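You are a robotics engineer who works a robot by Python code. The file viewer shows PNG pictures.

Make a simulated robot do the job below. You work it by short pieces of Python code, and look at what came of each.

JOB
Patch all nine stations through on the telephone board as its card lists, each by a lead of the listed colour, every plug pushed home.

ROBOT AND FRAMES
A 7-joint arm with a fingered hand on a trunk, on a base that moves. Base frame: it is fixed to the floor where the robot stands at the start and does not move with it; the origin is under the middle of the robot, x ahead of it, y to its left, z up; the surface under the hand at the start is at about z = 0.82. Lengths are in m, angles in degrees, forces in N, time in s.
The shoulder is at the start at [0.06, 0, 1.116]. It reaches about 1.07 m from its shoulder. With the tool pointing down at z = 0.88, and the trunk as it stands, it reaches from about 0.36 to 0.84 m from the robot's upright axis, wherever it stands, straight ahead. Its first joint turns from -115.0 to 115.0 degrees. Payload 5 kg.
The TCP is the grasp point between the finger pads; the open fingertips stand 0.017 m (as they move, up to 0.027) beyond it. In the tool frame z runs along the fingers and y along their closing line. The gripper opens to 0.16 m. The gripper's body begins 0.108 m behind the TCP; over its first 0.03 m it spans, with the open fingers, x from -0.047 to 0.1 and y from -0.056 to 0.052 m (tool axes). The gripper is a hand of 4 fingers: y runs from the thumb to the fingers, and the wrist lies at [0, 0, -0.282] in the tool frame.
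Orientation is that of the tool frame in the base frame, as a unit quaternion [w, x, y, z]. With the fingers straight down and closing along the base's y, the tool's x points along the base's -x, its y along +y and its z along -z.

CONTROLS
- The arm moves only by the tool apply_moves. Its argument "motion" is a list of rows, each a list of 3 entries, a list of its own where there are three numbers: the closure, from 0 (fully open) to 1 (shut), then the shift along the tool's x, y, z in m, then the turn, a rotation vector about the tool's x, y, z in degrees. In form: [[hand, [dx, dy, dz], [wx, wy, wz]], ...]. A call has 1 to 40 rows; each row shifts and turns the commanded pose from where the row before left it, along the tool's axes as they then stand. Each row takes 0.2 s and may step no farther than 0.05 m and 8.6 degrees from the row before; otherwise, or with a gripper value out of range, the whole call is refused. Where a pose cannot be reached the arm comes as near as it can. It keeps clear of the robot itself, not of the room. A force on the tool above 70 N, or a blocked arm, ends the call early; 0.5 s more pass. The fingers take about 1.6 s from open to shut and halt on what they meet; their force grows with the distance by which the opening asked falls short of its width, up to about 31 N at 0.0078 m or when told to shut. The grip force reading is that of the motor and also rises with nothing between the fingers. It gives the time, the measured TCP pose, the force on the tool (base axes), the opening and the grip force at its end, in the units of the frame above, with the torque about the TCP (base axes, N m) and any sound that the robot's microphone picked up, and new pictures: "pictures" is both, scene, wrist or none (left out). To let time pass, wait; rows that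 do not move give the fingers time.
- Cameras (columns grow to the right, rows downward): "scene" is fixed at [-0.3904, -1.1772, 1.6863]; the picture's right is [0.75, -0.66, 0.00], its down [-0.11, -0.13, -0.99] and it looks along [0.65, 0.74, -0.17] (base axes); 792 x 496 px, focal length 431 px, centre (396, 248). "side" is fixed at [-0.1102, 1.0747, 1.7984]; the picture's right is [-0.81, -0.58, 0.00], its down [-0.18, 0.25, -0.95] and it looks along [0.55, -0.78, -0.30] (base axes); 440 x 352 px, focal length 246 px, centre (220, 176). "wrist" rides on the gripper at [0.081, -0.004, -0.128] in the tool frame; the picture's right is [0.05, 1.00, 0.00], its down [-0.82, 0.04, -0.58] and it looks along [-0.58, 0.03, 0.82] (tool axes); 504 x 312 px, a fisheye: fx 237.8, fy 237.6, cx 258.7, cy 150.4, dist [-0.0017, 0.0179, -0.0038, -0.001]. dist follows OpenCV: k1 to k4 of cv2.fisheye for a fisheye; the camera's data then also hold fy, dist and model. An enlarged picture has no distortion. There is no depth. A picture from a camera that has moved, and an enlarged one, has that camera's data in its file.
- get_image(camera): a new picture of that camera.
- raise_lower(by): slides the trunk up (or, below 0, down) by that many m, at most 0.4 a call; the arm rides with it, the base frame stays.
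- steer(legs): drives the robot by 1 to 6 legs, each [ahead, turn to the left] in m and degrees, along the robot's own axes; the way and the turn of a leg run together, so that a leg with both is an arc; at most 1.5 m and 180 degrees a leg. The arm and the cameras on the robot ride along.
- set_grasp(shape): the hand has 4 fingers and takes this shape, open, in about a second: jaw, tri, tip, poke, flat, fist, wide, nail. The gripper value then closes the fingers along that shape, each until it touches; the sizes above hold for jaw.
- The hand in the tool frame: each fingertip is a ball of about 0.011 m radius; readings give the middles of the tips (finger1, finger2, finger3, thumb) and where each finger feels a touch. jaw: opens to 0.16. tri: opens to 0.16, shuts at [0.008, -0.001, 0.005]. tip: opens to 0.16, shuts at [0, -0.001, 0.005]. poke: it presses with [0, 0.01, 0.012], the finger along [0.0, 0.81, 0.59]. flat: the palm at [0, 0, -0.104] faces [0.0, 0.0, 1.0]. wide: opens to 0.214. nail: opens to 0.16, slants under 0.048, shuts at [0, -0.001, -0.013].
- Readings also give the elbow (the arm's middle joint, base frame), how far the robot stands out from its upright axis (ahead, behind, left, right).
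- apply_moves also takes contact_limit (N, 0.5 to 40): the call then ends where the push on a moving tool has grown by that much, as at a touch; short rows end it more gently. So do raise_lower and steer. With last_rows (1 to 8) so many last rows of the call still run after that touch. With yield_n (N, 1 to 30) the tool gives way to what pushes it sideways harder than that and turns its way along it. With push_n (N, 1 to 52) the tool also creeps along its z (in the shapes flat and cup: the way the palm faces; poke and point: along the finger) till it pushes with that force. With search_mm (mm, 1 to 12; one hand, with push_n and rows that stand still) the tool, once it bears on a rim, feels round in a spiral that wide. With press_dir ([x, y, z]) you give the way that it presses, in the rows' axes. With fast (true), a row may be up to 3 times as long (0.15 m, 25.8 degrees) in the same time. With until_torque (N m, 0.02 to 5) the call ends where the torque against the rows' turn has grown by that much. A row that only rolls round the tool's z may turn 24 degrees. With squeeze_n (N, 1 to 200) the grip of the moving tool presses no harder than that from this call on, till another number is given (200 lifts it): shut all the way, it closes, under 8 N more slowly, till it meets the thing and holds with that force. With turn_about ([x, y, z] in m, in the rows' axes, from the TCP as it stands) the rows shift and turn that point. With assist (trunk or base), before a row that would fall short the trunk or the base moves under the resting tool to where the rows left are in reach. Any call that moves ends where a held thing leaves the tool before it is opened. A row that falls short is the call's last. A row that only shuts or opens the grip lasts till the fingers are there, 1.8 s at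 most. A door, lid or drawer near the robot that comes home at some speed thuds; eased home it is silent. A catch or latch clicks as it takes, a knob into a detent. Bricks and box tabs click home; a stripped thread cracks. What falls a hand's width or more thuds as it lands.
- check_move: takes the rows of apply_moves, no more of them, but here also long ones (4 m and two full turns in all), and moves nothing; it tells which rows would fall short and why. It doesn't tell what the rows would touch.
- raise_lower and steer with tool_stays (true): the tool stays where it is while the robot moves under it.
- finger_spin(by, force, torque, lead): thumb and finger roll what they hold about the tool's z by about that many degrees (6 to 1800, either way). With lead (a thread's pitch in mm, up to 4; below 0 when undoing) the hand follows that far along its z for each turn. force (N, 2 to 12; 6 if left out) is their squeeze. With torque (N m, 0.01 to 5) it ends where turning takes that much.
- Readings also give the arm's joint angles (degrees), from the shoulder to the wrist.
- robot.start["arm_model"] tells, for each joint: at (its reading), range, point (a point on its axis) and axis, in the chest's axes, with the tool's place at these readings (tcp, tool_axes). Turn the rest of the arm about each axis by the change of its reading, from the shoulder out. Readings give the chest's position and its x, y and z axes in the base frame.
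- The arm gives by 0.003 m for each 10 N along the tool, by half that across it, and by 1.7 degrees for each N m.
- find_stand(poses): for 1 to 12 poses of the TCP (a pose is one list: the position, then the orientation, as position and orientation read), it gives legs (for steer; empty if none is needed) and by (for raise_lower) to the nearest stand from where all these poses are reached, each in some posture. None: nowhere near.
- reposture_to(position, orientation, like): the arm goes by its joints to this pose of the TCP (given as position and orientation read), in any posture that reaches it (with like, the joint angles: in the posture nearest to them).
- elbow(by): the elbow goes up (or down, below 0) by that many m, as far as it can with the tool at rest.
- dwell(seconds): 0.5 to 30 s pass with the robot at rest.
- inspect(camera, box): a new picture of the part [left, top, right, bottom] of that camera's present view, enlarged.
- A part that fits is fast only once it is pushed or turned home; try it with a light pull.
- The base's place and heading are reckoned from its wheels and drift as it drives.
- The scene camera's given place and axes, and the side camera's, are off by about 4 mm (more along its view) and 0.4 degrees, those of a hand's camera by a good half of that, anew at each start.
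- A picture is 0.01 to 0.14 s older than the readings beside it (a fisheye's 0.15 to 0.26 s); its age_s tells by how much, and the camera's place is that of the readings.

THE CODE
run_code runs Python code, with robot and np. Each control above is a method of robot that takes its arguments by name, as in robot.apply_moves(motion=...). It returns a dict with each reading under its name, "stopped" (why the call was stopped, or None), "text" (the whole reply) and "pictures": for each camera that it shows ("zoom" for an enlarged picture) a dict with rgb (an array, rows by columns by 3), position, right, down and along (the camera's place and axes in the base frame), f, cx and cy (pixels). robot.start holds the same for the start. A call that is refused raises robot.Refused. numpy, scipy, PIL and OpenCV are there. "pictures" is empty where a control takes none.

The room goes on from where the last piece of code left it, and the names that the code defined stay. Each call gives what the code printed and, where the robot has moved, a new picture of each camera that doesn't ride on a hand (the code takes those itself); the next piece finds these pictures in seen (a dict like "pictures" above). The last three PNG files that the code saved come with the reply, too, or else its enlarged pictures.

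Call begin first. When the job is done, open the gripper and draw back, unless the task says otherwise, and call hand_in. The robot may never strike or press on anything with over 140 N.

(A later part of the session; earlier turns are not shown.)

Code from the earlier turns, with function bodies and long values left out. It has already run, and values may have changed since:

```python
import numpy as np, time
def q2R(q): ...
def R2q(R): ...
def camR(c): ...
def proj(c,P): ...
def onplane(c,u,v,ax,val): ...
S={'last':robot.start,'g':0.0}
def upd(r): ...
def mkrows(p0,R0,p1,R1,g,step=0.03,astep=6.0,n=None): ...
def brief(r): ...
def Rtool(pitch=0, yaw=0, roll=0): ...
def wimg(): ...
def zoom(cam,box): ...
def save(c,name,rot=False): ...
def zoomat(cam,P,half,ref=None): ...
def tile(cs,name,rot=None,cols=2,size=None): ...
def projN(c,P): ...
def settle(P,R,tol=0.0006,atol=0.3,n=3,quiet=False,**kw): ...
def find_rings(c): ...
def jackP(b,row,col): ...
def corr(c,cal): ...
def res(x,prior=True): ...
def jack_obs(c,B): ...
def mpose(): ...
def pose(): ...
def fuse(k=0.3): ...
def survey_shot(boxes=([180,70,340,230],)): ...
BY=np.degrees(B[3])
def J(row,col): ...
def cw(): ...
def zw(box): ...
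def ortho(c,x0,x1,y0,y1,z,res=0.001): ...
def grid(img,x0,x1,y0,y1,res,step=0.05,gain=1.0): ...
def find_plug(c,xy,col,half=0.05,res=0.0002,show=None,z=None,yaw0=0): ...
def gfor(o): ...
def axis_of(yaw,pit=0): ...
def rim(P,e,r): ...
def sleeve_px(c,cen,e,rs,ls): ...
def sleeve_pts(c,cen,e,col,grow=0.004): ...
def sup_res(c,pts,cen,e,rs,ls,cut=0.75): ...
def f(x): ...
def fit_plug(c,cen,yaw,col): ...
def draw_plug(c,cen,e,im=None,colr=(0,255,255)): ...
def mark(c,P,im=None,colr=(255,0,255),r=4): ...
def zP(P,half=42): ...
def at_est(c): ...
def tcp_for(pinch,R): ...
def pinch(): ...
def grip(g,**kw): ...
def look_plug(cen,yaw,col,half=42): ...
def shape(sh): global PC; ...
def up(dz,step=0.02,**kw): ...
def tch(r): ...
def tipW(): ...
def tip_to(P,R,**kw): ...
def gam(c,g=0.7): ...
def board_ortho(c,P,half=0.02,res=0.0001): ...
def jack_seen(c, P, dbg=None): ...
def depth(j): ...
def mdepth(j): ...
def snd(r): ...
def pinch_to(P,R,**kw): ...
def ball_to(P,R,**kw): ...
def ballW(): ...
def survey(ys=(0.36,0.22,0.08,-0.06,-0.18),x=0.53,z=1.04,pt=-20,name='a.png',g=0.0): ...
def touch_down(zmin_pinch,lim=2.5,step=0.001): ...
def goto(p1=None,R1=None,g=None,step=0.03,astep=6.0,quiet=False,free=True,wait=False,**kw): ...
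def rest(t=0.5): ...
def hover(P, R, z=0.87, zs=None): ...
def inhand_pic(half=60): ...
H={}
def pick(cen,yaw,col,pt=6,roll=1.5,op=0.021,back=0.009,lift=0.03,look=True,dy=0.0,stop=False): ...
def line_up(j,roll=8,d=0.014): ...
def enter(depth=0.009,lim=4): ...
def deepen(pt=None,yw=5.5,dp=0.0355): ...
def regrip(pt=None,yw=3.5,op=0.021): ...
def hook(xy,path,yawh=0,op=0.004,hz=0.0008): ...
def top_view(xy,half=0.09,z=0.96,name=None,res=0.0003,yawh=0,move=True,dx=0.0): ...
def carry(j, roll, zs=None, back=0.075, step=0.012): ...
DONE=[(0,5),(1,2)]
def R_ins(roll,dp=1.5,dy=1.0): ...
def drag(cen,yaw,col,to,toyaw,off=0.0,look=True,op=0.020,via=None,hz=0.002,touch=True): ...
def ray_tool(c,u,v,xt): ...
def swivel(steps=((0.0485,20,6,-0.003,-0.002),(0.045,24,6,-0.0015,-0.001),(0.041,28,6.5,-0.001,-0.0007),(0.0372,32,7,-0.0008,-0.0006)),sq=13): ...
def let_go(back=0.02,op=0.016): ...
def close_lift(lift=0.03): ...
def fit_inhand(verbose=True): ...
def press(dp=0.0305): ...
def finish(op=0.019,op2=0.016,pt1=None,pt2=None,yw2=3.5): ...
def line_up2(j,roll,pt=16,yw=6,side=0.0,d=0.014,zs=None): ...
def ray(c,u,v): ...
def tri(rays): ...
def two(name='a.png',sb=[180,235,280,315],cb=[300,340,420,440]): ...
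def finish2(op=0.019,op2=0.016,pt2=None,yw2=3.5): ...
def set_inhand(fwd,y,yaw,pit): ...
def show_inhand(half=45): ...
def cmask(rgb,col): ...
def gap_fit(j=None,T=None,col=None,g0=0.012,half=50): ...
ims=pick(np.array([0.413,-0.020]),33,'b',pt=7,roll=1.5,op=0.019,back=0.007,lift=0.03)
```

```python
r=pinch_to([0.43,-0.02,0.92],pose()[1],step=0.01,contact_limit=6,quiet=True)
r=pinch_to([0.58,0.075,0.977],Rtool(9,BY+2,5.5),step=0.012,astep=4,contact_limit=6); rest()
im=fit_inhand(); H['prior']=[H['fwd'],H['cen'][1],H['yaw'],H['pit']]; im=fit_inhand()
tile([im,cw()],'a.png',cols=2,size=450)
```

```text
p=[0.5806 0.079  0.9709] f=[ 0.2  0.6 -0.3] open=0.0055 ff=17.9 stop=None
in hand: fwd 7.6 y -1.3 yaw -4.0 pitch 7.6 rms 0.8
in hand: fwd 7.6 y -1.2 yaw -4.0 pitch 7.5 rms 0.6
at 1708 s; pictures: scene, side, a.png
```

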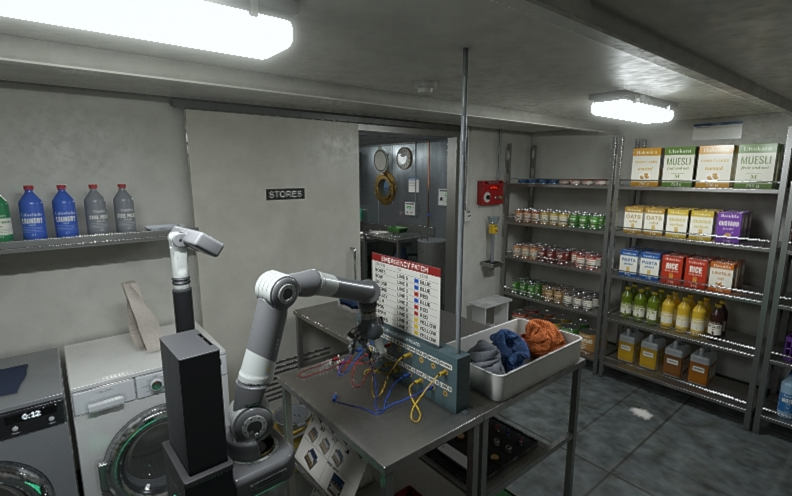

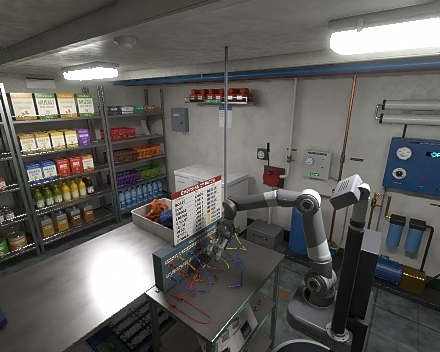

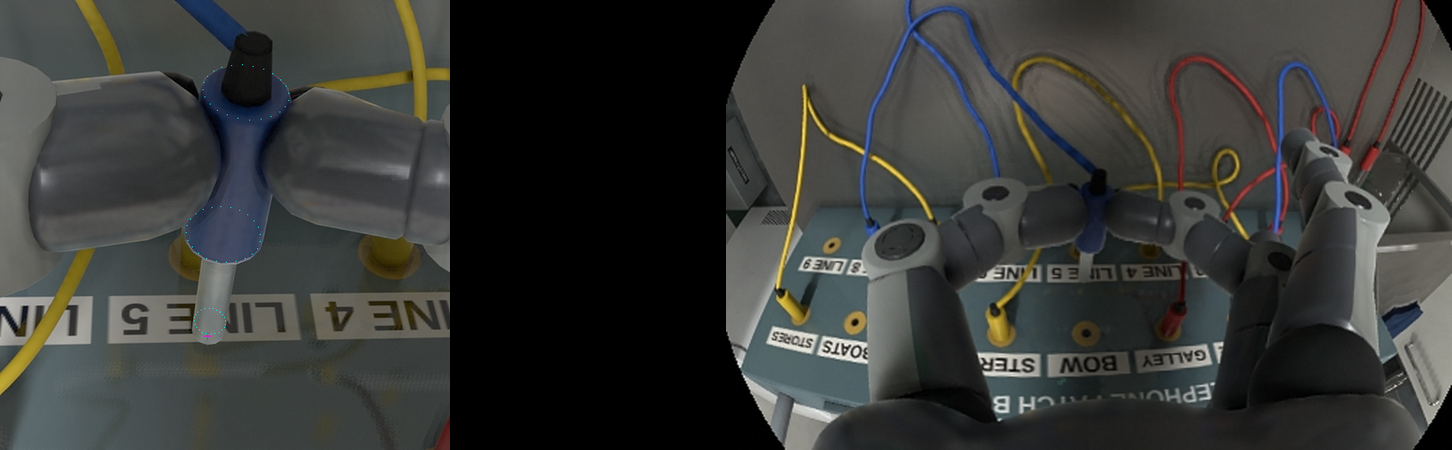

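```python
carry((1,5),5.5)
ims=line_up((1,5),5.5)
if H['rms']<1.5:
    st,im=enter(0.009); print(tch(S['last'])); ims.append(im)
    if not st:
        st,a=deepen(dp=max(0.0348,0.027+H['fwd']),yw=6); ims+=[a,cw()]
tile(ims,'a.png',cols=3,size=400)
```

```text
in hand: fwd 7.6 y -1.0 yaw -4.3 pitch 6.3 rms 1.0
jack seen [0.0014 0.0386 0.3953] 11.07 89 p=[0.6582 0.0822 0.957 ] f=[-0.6  0.   0.3] open=0.0055 ff=18.5 stop=None [13.0, 21.5, 24.3, 87.4, -25.8, 74.4, -102.4]
enter: stop False f [-0.2, -0.2, -0.7] m [0.02, 0.03, -0.05] depth 8.4
[None, [0.0011, 0.0051, -0.0098], None, [-0.0022, -0.0084, -0.0079]]
deepen: stop False f [-4.9, -0.2, -1.9] m [-0.01, 0.06, -0.06] dp 36.9 [None, [0.0013, 0.0051, -0.0102], None, [-0.0032, -0.008, -0.0075]]
at 1720 s; pictures: scene, side, a.png
```

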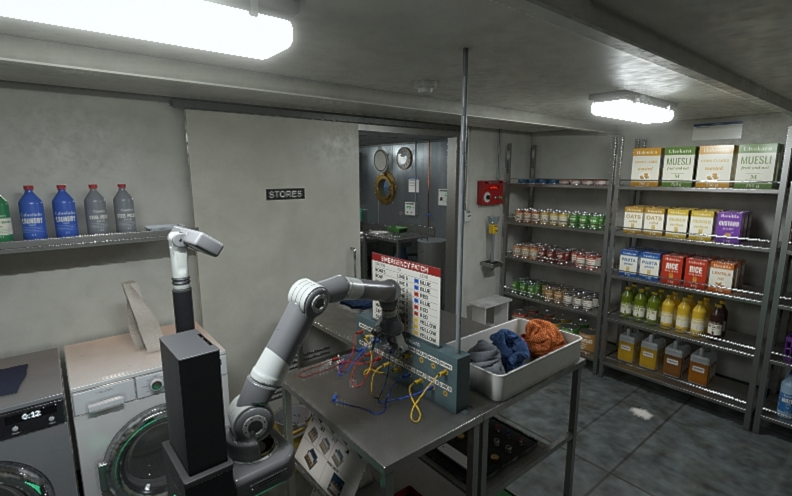

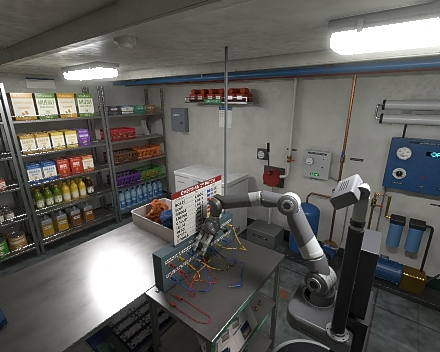

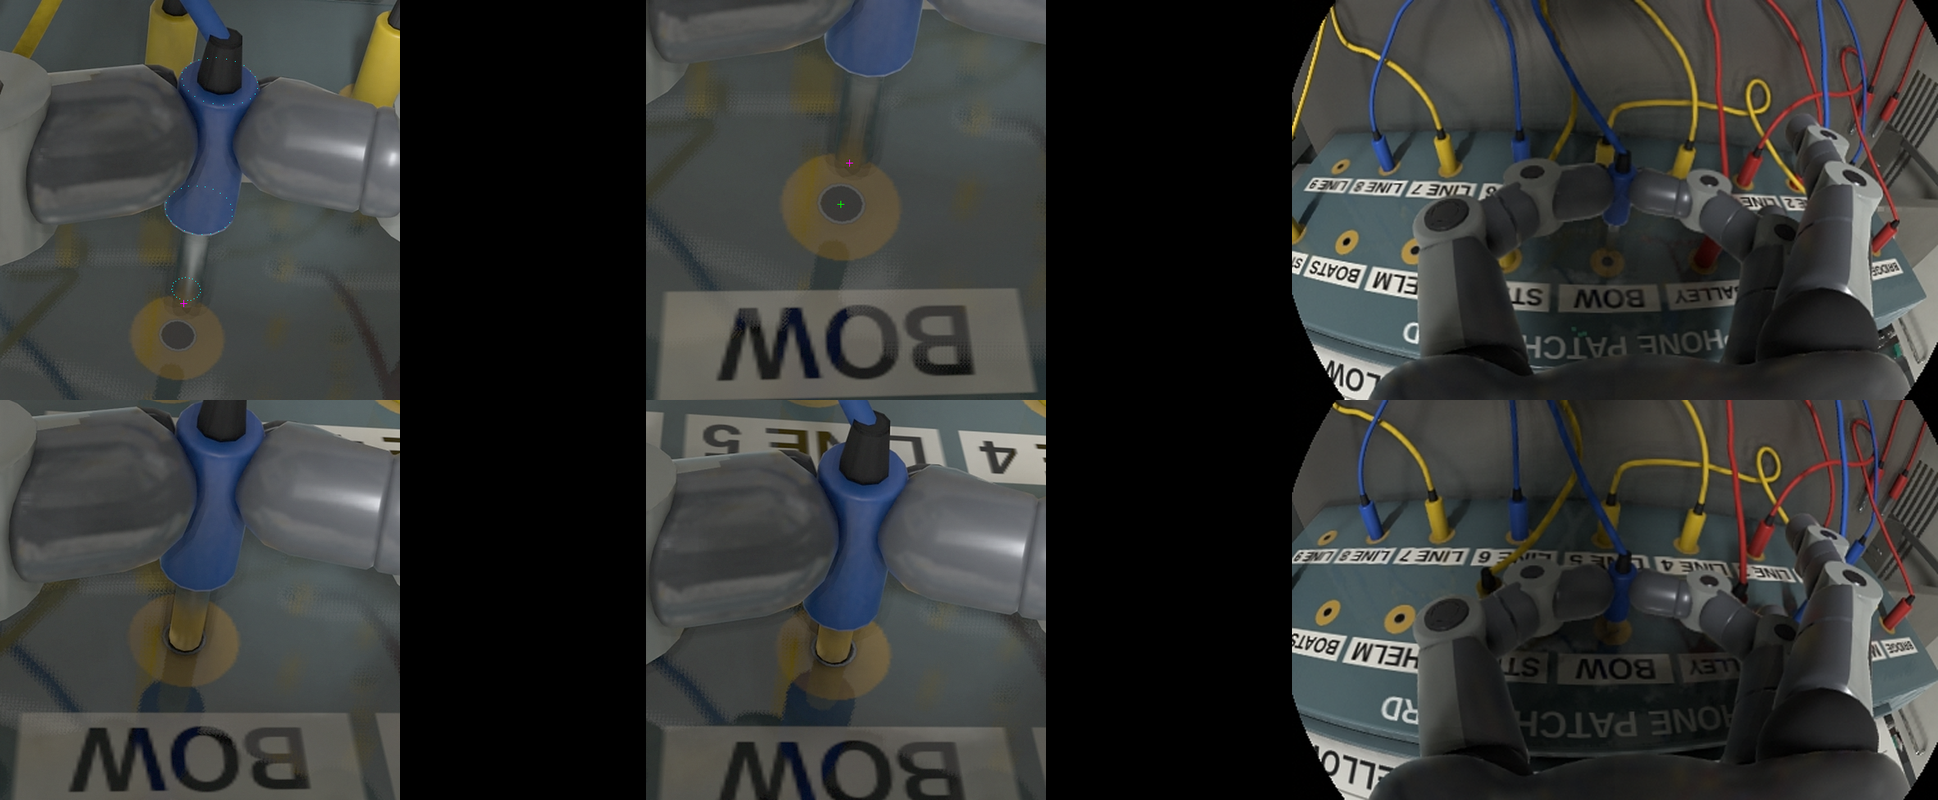

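```python
ims=finish2(op=0.016,op2=0.014)
tile(ims,'a.png',cols=3,size=400); print(DONE)
```

```text
grip p=[0.6881 0.0789 0.9587] f=[-0.6 -0.1 -0.2] open=0.0166 ff=0.0 stop=None None [[-0.0003, 0.0191, -0.011], [0.0009, -0.0212, -0.0132]]
  jack again [ 0.0061  0.166  -1.6412]
grip p=[0.671  0.0837 0.9519] f=[-1.1 -0.3  0.2] open=0.0014 ff=15.2 stop=None [None, [-0.0004, 0.0014, -0.012], [-0.0289, 0.124, -0.0012], [-0.0037, -0.0071, -0.0124]] [[0.0, 0.0091, -0.0116], [0.0003, -0.0152, -0.0139]]
   SOUND ['heard: snap']
press: stop False f [-24.7, 0.0, -0.4] m [0.0, -0.3, -0.25] ball dp 37.9 0.0011 [None, [-0.001, 0.0011, -0.013], None, [-0.0064, -0.0085, -0.0135]] [(1731.1, ['heard: snap'])]
grip p=[0.6861 0.0829 0.9509] f=[ 0.4  0.  -0.5] open=0.0154 ff=0.1 stop=None None [[0.0001, 0.0183, -0.0109], [-0.0001, -0.0208, -0.0145]]
clear p=[0.6591 0.0804 0.985 ] f=[-0.6  0.3  0.7] open=0.0154 ff=0.1 stop=None
[(0, 5), (1, 2), (0, 4), (1, 6), (0, 7), (1, 9), (0, 2), (1, 4), (0, 3), (1, 1), (0, 1), (1, 3), (0, 6), (0, 8), (1, 5)]
at 1738 s; pictures: scene, side, a.png
```

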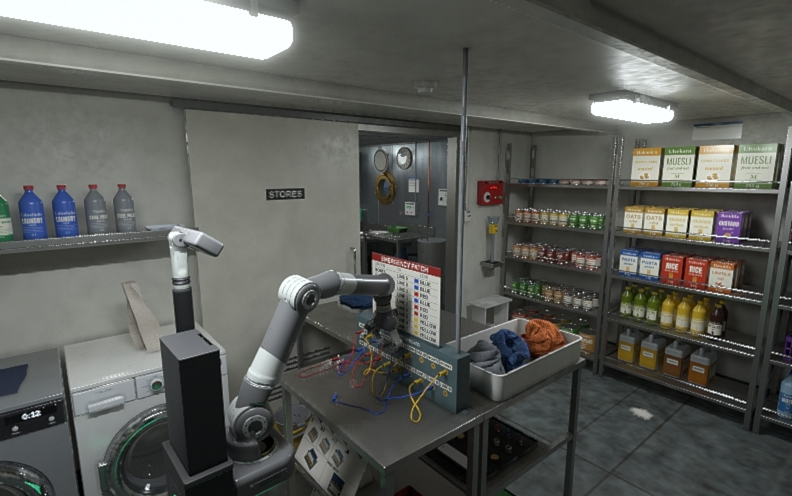

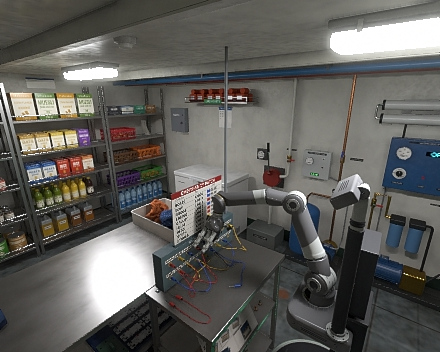

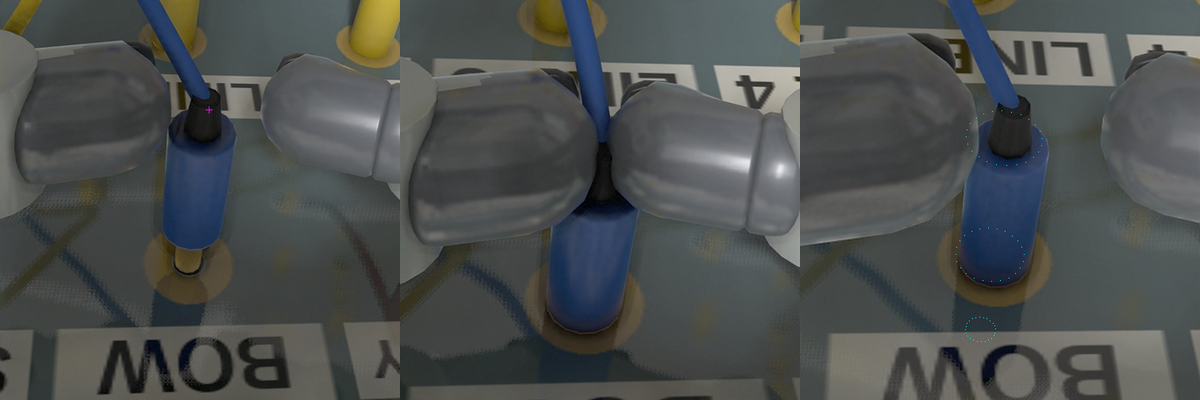

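```python
r=goto(pose()[0]+[-0.06,0.0,0.04],step=0.008,contact_limit=4)
sv=survey(ys=(-0.18,-0.06,0.08,0.22,0.36),name='a.png')
```

```text
p=[0.599  0.0798 1.0229] f=[-0.4  0.3 -0.8] open=0.0154 ff=0.0 stop=None
at 1750 s; pictures: scene, side, a.png
```

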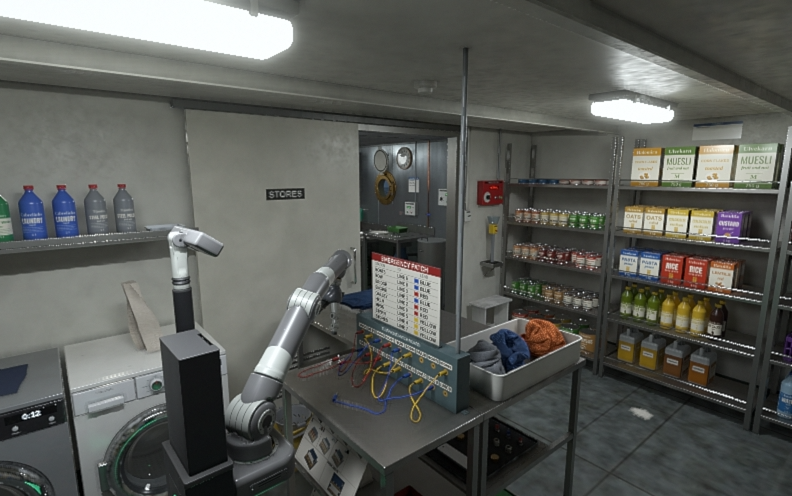

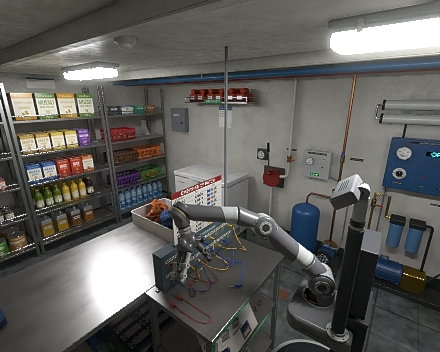

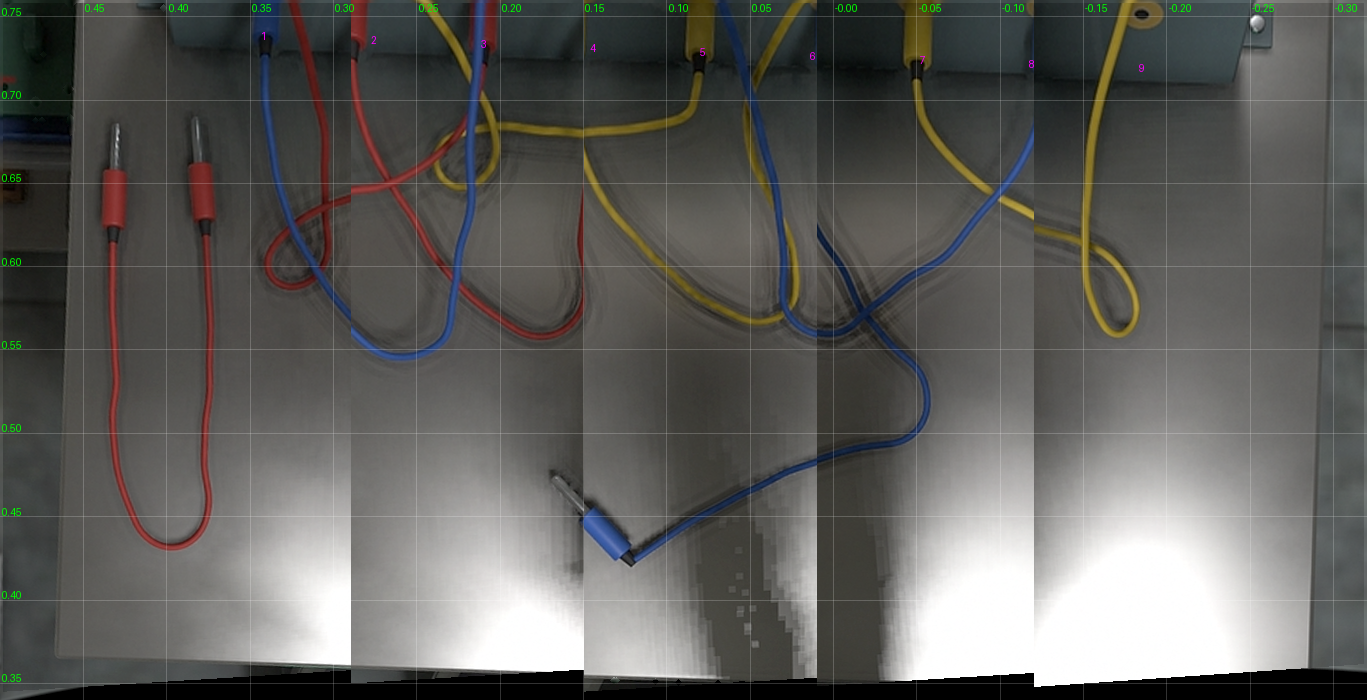

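```python
ims=drag(np.array([0.642,0.432]),0,'r',(0.575,0.418),2,op=0.019,off=-0.002)
r=goto(pose()[0]+[-0.03,0,0.08],quiet=True)
grip(gfor(0.09))
im2,c=top_view((0.53,0.38),half=0.15,z=1.0,name='a.png',res=0.0004)
tile(ims,'b.png',cols=3,size=400)
```

```text
grip p=[0.5325 0.359  1.0397] f=[-0.2 -0.7  0.8] open=0.0197 ff=0.0 stop=None None [[0.0001, 0.0207, 0.0067], [0.0, -0.0238, 0.0044]]
plug [0.64   0.4333 0.8263] -2.0 0.73
down [0.6375 0.436  0.8399] [None, None, None, [-0.002, -0.0256, 0.0189]]
grip p=[0.6382 0.4352 0.8419] f=[-0.4  0.4  0.6] open=0.0041 ff=3.3 stop=None [None, [-0.0006, 0.005, 0.0115], None, [-0.0004, -0.008, 0.0113]] [[-0.0001, 0.0118, 0.0068], [-0.0003, -0.0168, 0.0043]]
dragged p=[0.5739 0.419  0.8423] f=[ 0.3 -0.5  1.9] open=0.0029 ff=3.0 stop=None
grip p=[0.5741 0.4192 0.842 ] f=[ 0.7 -0.5 -0.4] open=0.0183 ff=0.0 stop=None None [[0.0001, 0.0213, 0.0062], [-0.0001, -0.0229, 0.005]]
grip p=[0.543  0.4218 0.9502] f=[ 0.   0.2 -0.7] open=0.0895 ff=0.0 stop=None None [[-0.0002, 0.0555, 0.006], [0.0, -0.0573, 0.0035]]
at 1775 s; pictures: scene, side, a.png, b.png
```

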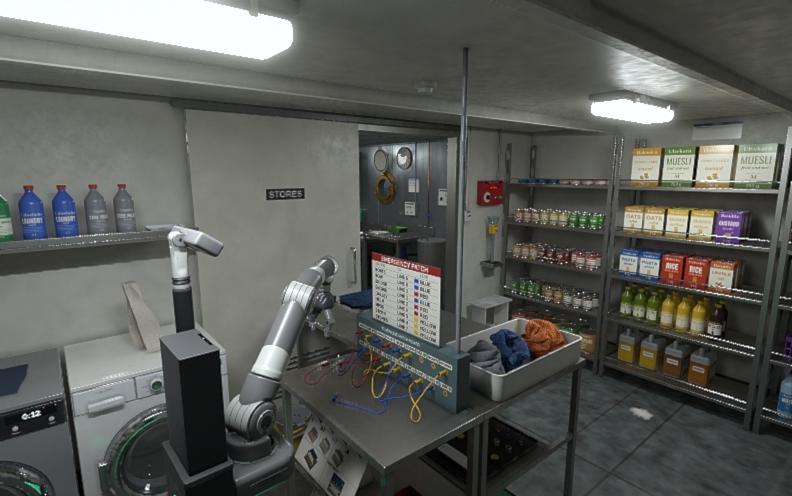

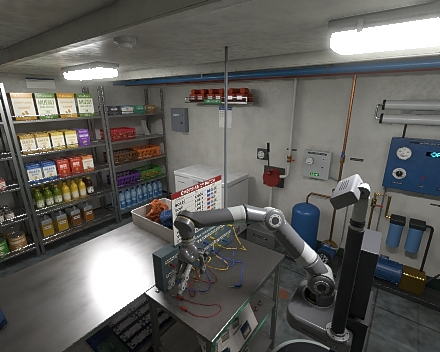

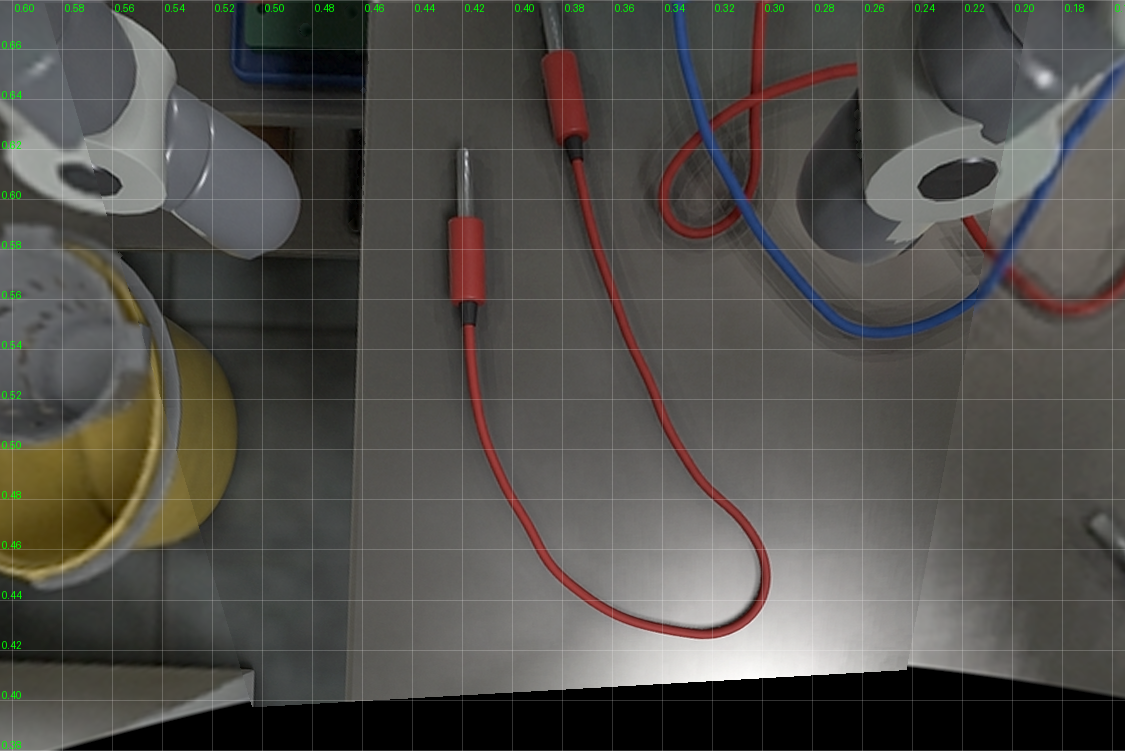

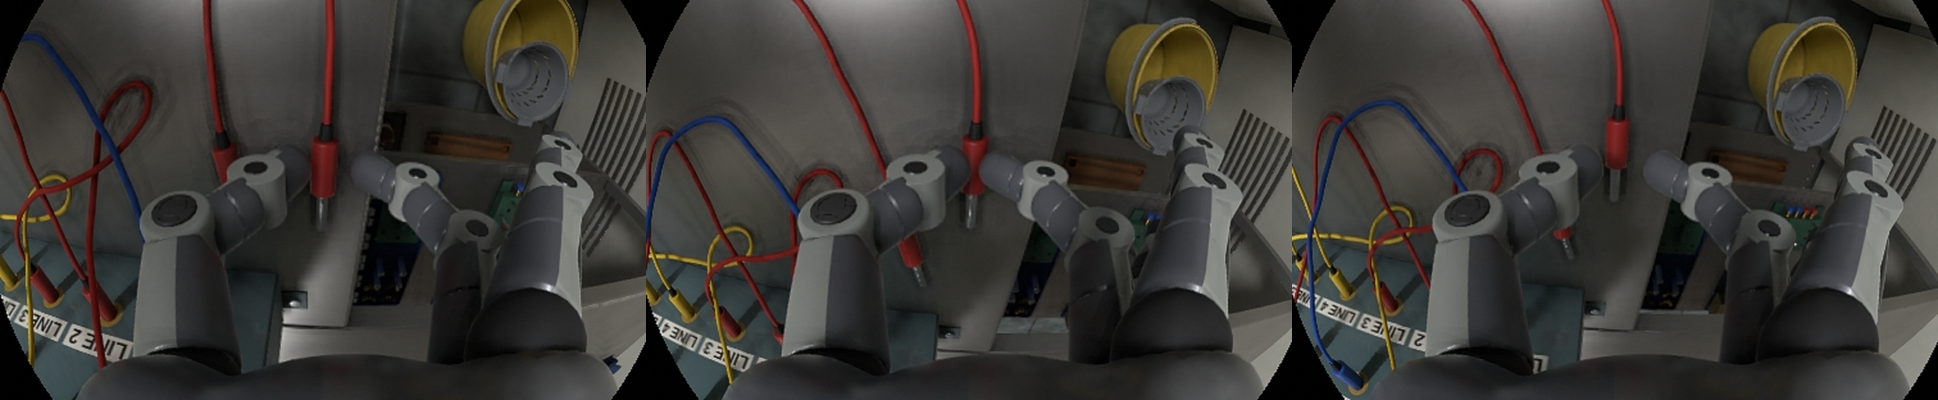

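```python
ims=pick(np.array([0.576,0.418]),1,'r',pt=11,roll=1,op=0.020,back=0.0095,lift=0.03)
tile(ims,'a.png',cols=2,size=450)
```

```text
grip p=[0.53   0.3814 1.0048] f=[-0.1  0.  -0.2] open=0.0215 ff=0.2 stop=None None [[0.0, 0.0204, -0.0117], [-0.0003, -0.0235, -0.0142]]
plug [0.5772 0.4185 0.8263] 1.5 0.68
low look [-1.8168  1.0404  0.    ] -0.2 0.7
down [0.5685 0.4202 0.8199] [0.0, 0.1, 1.7] [None, None, None, [0.0086, -0.014, -0.0017]]
grip p=[0.569  0.42   0.8192] f=[-0.1 -0.3  0.8] open=0.0096 ff=4.3 stop=None [None, [0.0017, 0.0052, -0.0093], None, [0.0008, -0.0078, -0.0102]] [[0.0, 0.0131, -0.0125], [-0.0003, -0.018, -0.0153]]
lifted p=[0.5694 0.4219 0.8461] f=[ 0.1 -0.4 -1.2] open=0.0084 ff=5.0 stop=None [None, [0.0001, 0.005, -0.0108], None, [0.0009, -0.0075, -0.0112]]
grip p=[0.5694 0.4219 0.8459] f=[ 0.3  0.2 -0.1] open=0.0068 ff=18.0 stop=None [None, [0.0002, 0.0042, -0.01], None, [0.0001, -0.0084, -0.0111]] [[-0.0005, 0.0121, -0.0127], [0.001, -0.0172, -0.0145]]
in hand: fwd 9.1 y -1.4 yaw -0.5 pitch 8.6 rms 0.6
at 1792 s; pictures: scene, side, a.png
```

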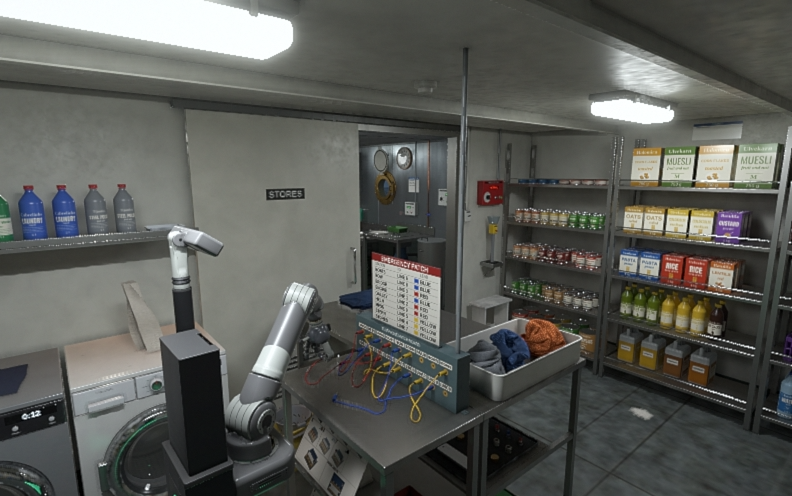

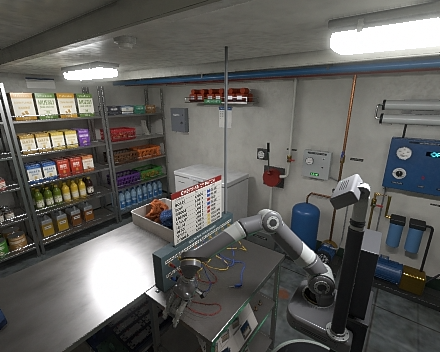

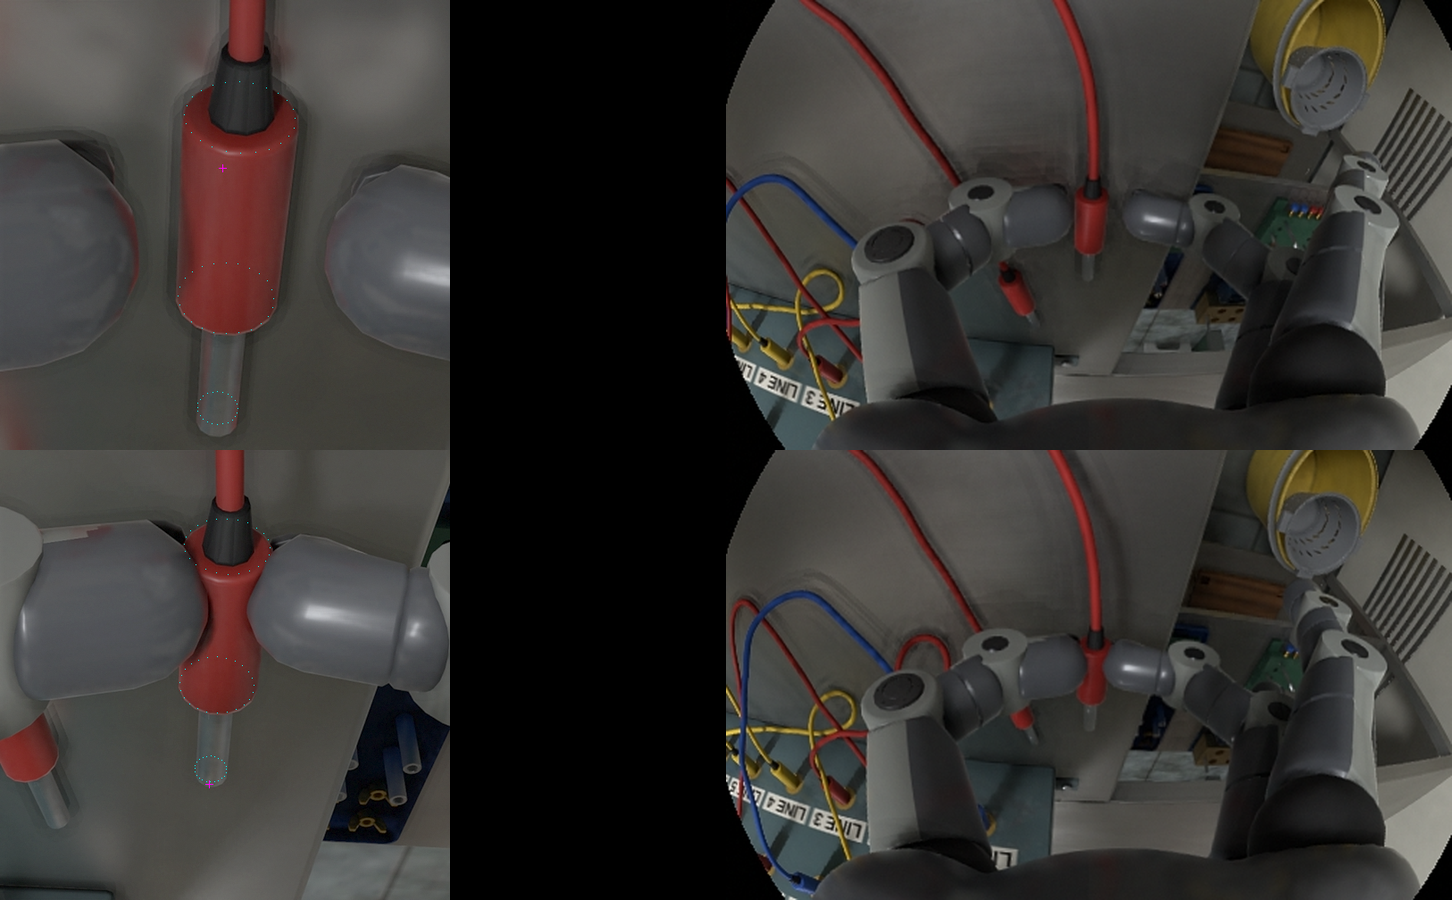

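```python
H['prior']=[H['fwd'],H['cen'][1],H['yaw'],H['pit']]
r=goto([0.565,0.39,1.0],Rtool(11,0,1),step=0.005,contact_limit=4); rest()
z,z2=two('a.png',sb=[150,255,250,335],cb=[270,320,390,420])
r=upd(robot.raise_lower(by=0.15,contact_limit=5)); print(brief(r),r['chest position'],snd(r)); S['p'],S['R']=mpose()
z,z2=two('b.png',sb=[150,255,250,335],cb=[270,320,390,420])
```

```text
p=[0.5653 0.3902 1.0039] f=[-0.2 -0.5 -0.4] open=0.0060 ff=18.0 stop=None
p=[0.5641 0.3903 1.1523] f=[ 0.   0.5 -0.8] open=0.0060 ff=18.0 stop=None [0.0006, -0.0, 1.1128] []
at 1809 s; pictures: scene, side, a.png, b.png
```

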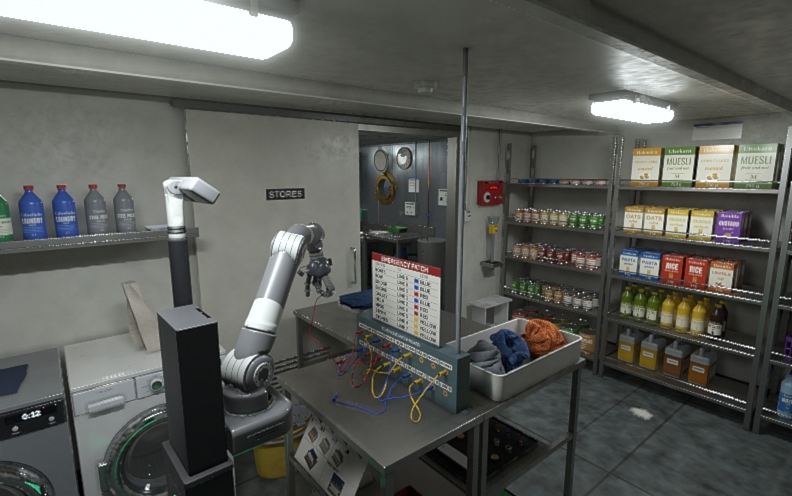

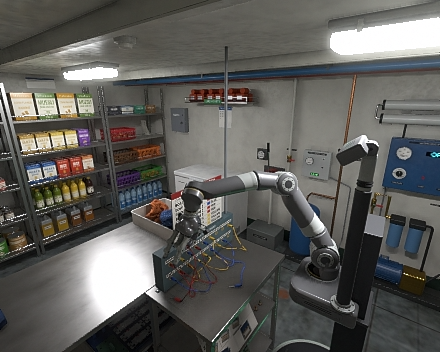

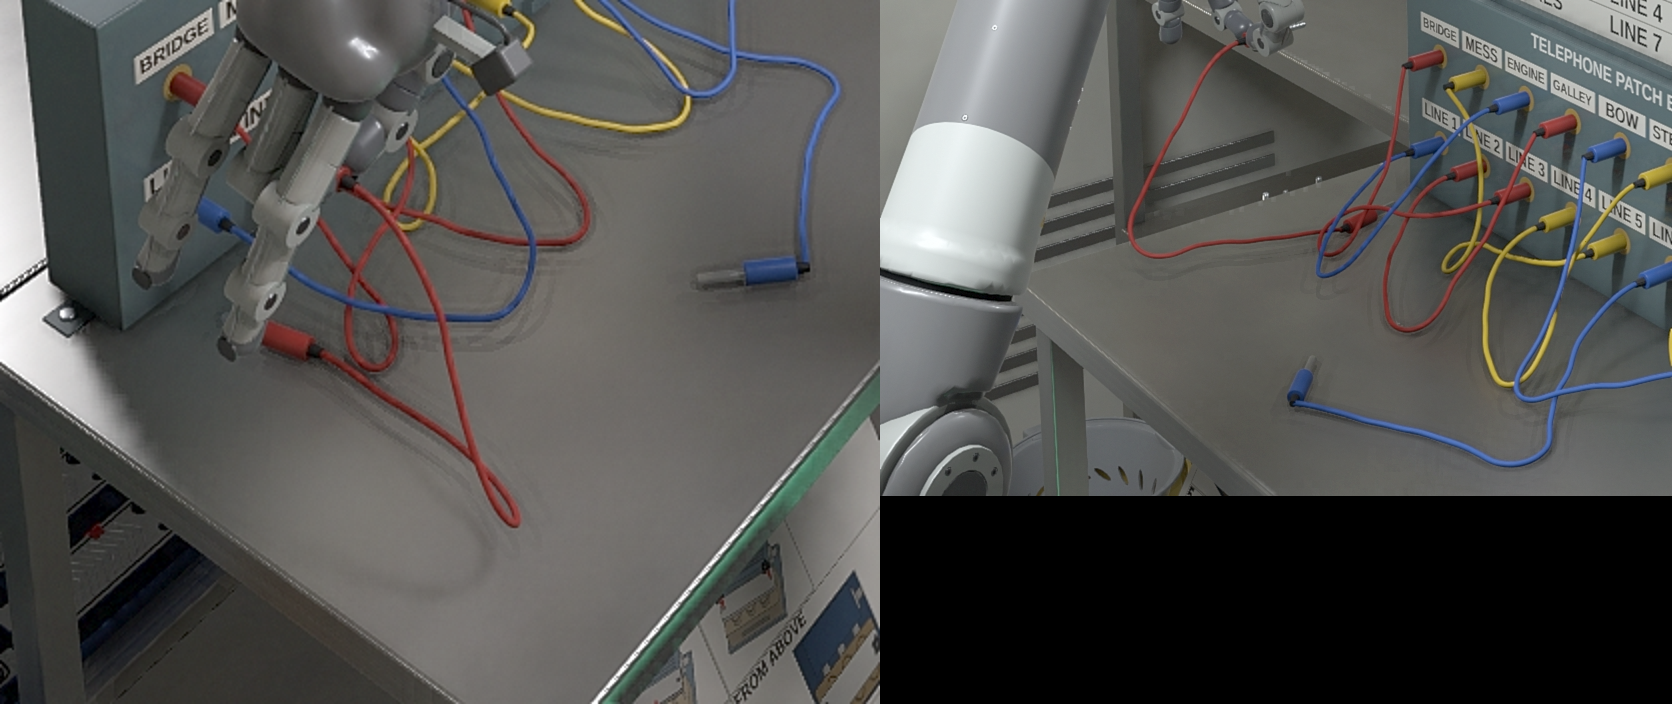

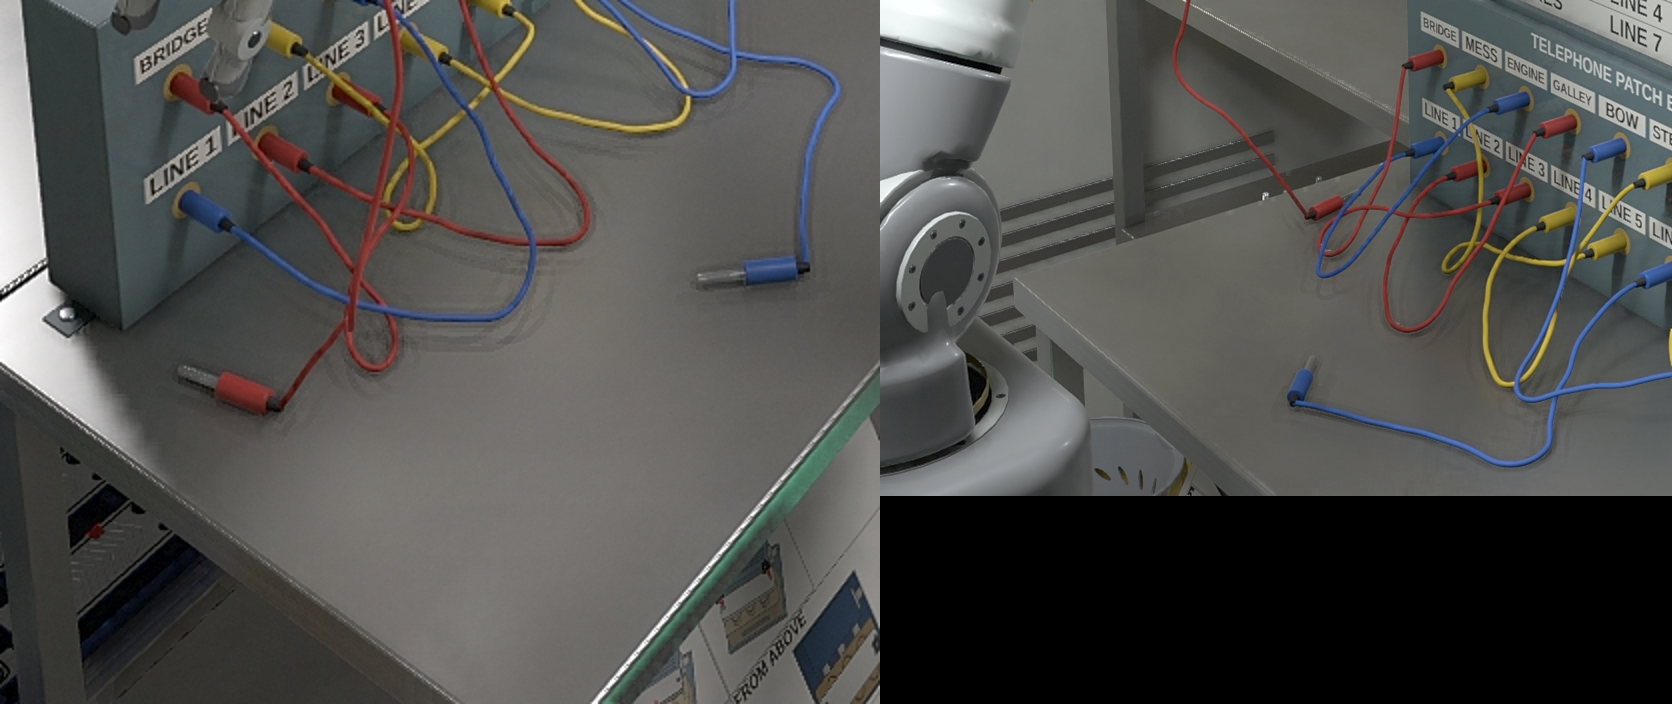

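```python
r=upd(robot.raise_lower(by=0.17,contact_limit=5)); print(brief(r),r['chest position'],snd(r)); S['p'],S['R']=mpose()
robot.dwell(seconds=2)
z,z2=two('a.png',sb=[150,235,250,315],cb=[270,310,390,410])
r=goto([0.50,0.30,1.33],step=0.005,contact_limit=4,quiet=True)
r=goto([0.505,-0.07,1.32],step=0.005,contact_limit=4); robot.dwell(seconds=3)
z,z2=two('b.png',sb=[195,225,295,305],cb=[310,360,430,460])
```

```text
p=[0.5654 0.3902 1.324 ] f=[ 0.8  1.4 -0.2] open=0.0060 ff=18.1 stop=None [0.0007, 0.0003, 1.2839] []
p=[ 0.5057 -0.0682  1.3199] f=[-0.6 -0.4 -0.2] open=0.0057 ff=8.0 stop=None
at 1847 s; pictures: scene, side, a.png, b.png
```

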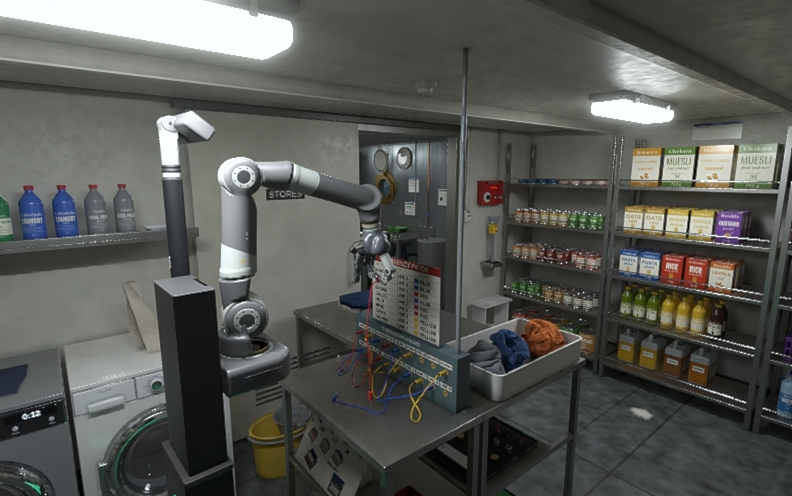

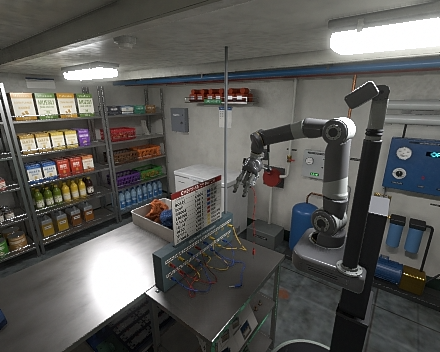

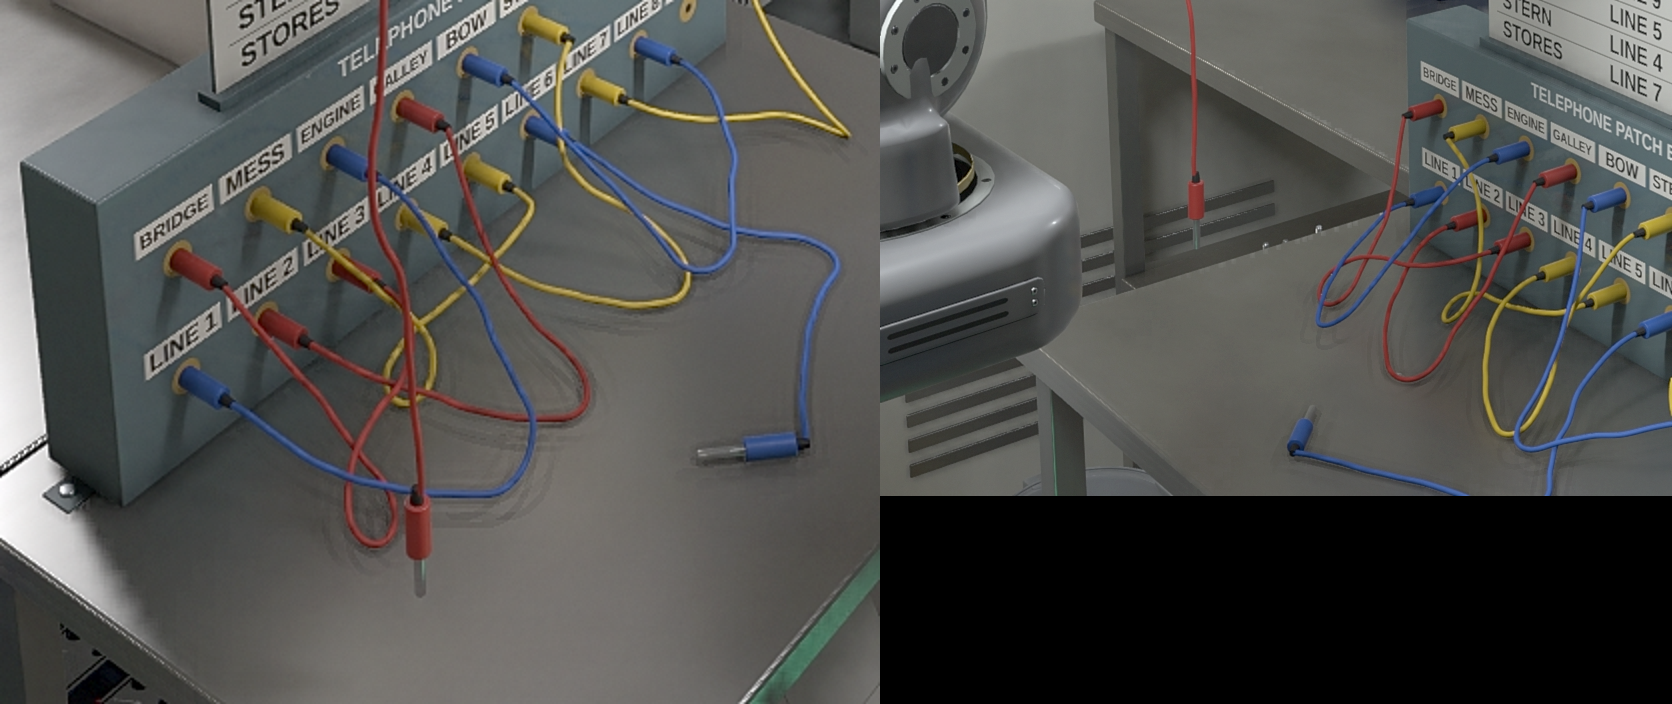

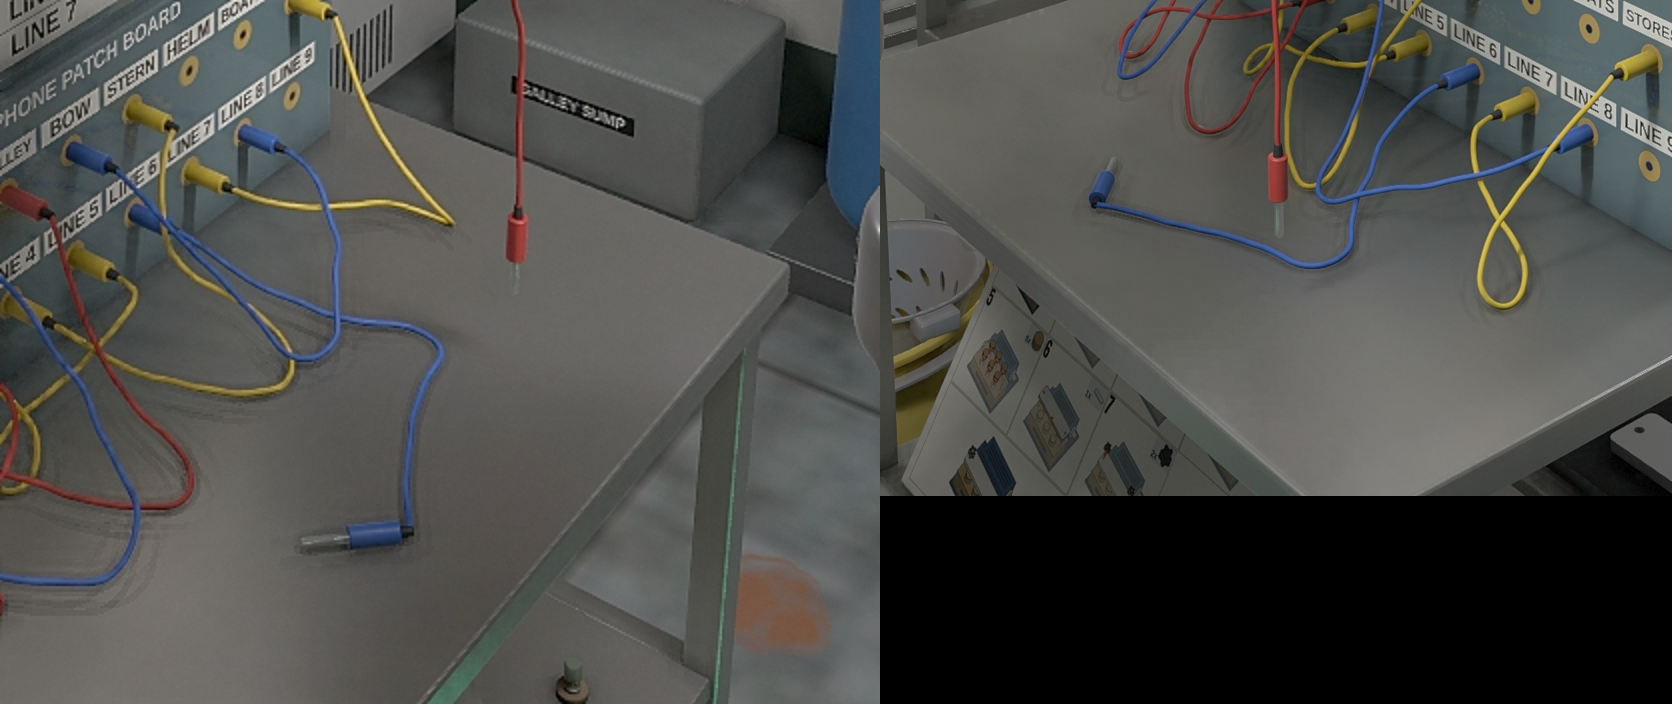

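```python
h,w_=z['rgb'].shape[:2]
tp=tri([ray(z,515*w_/880,294*h/704),ray(z2,399,237)]); p=pose()[0]; off=tp-p; print(tp,off)
r=goto(np.array([0.478,-0.085,0.828])-off,step=0.005,contact_limit=4); robot.dwell(seconds=1.5)
p=pose()[0]; d=-axis_of(42)
for s,dz in ((0.004,-0.009),(0.028,-0.016),(0.06,-0.035),(0.08,-0.07),(0.085,-0.10)):
    r=goto(p+d*s+[0,0,dz],step=0.005,contact_limit=4,quiet=True)
print(brief(r),tch(r)); robot.dwell(seconds=1)
z,z2=two('a.png',sb=[195,225,295,305],cb=[310,370,430,470])
```

```text
[ 0.4575 -0.0658  0.8816] [-0.0477  0.0037 -0.4384]
p=[ 0.526  -0.0874  1.2648] f=[ 0.2  0.2 -0.6] open=0.0057 ff=8.6 stop=None
p=[ 0.4622 -0.1443  1.168 ] f=[ 0.4 -0.1 -0.4] open=0.0059 ff=7.6 stop=None [None, [-0.0004, 0.0051, -0.0097], None, [-0.0001, -0.0083, -0.0103]]
at 1862 s; pictures: scene, side, a.png
```

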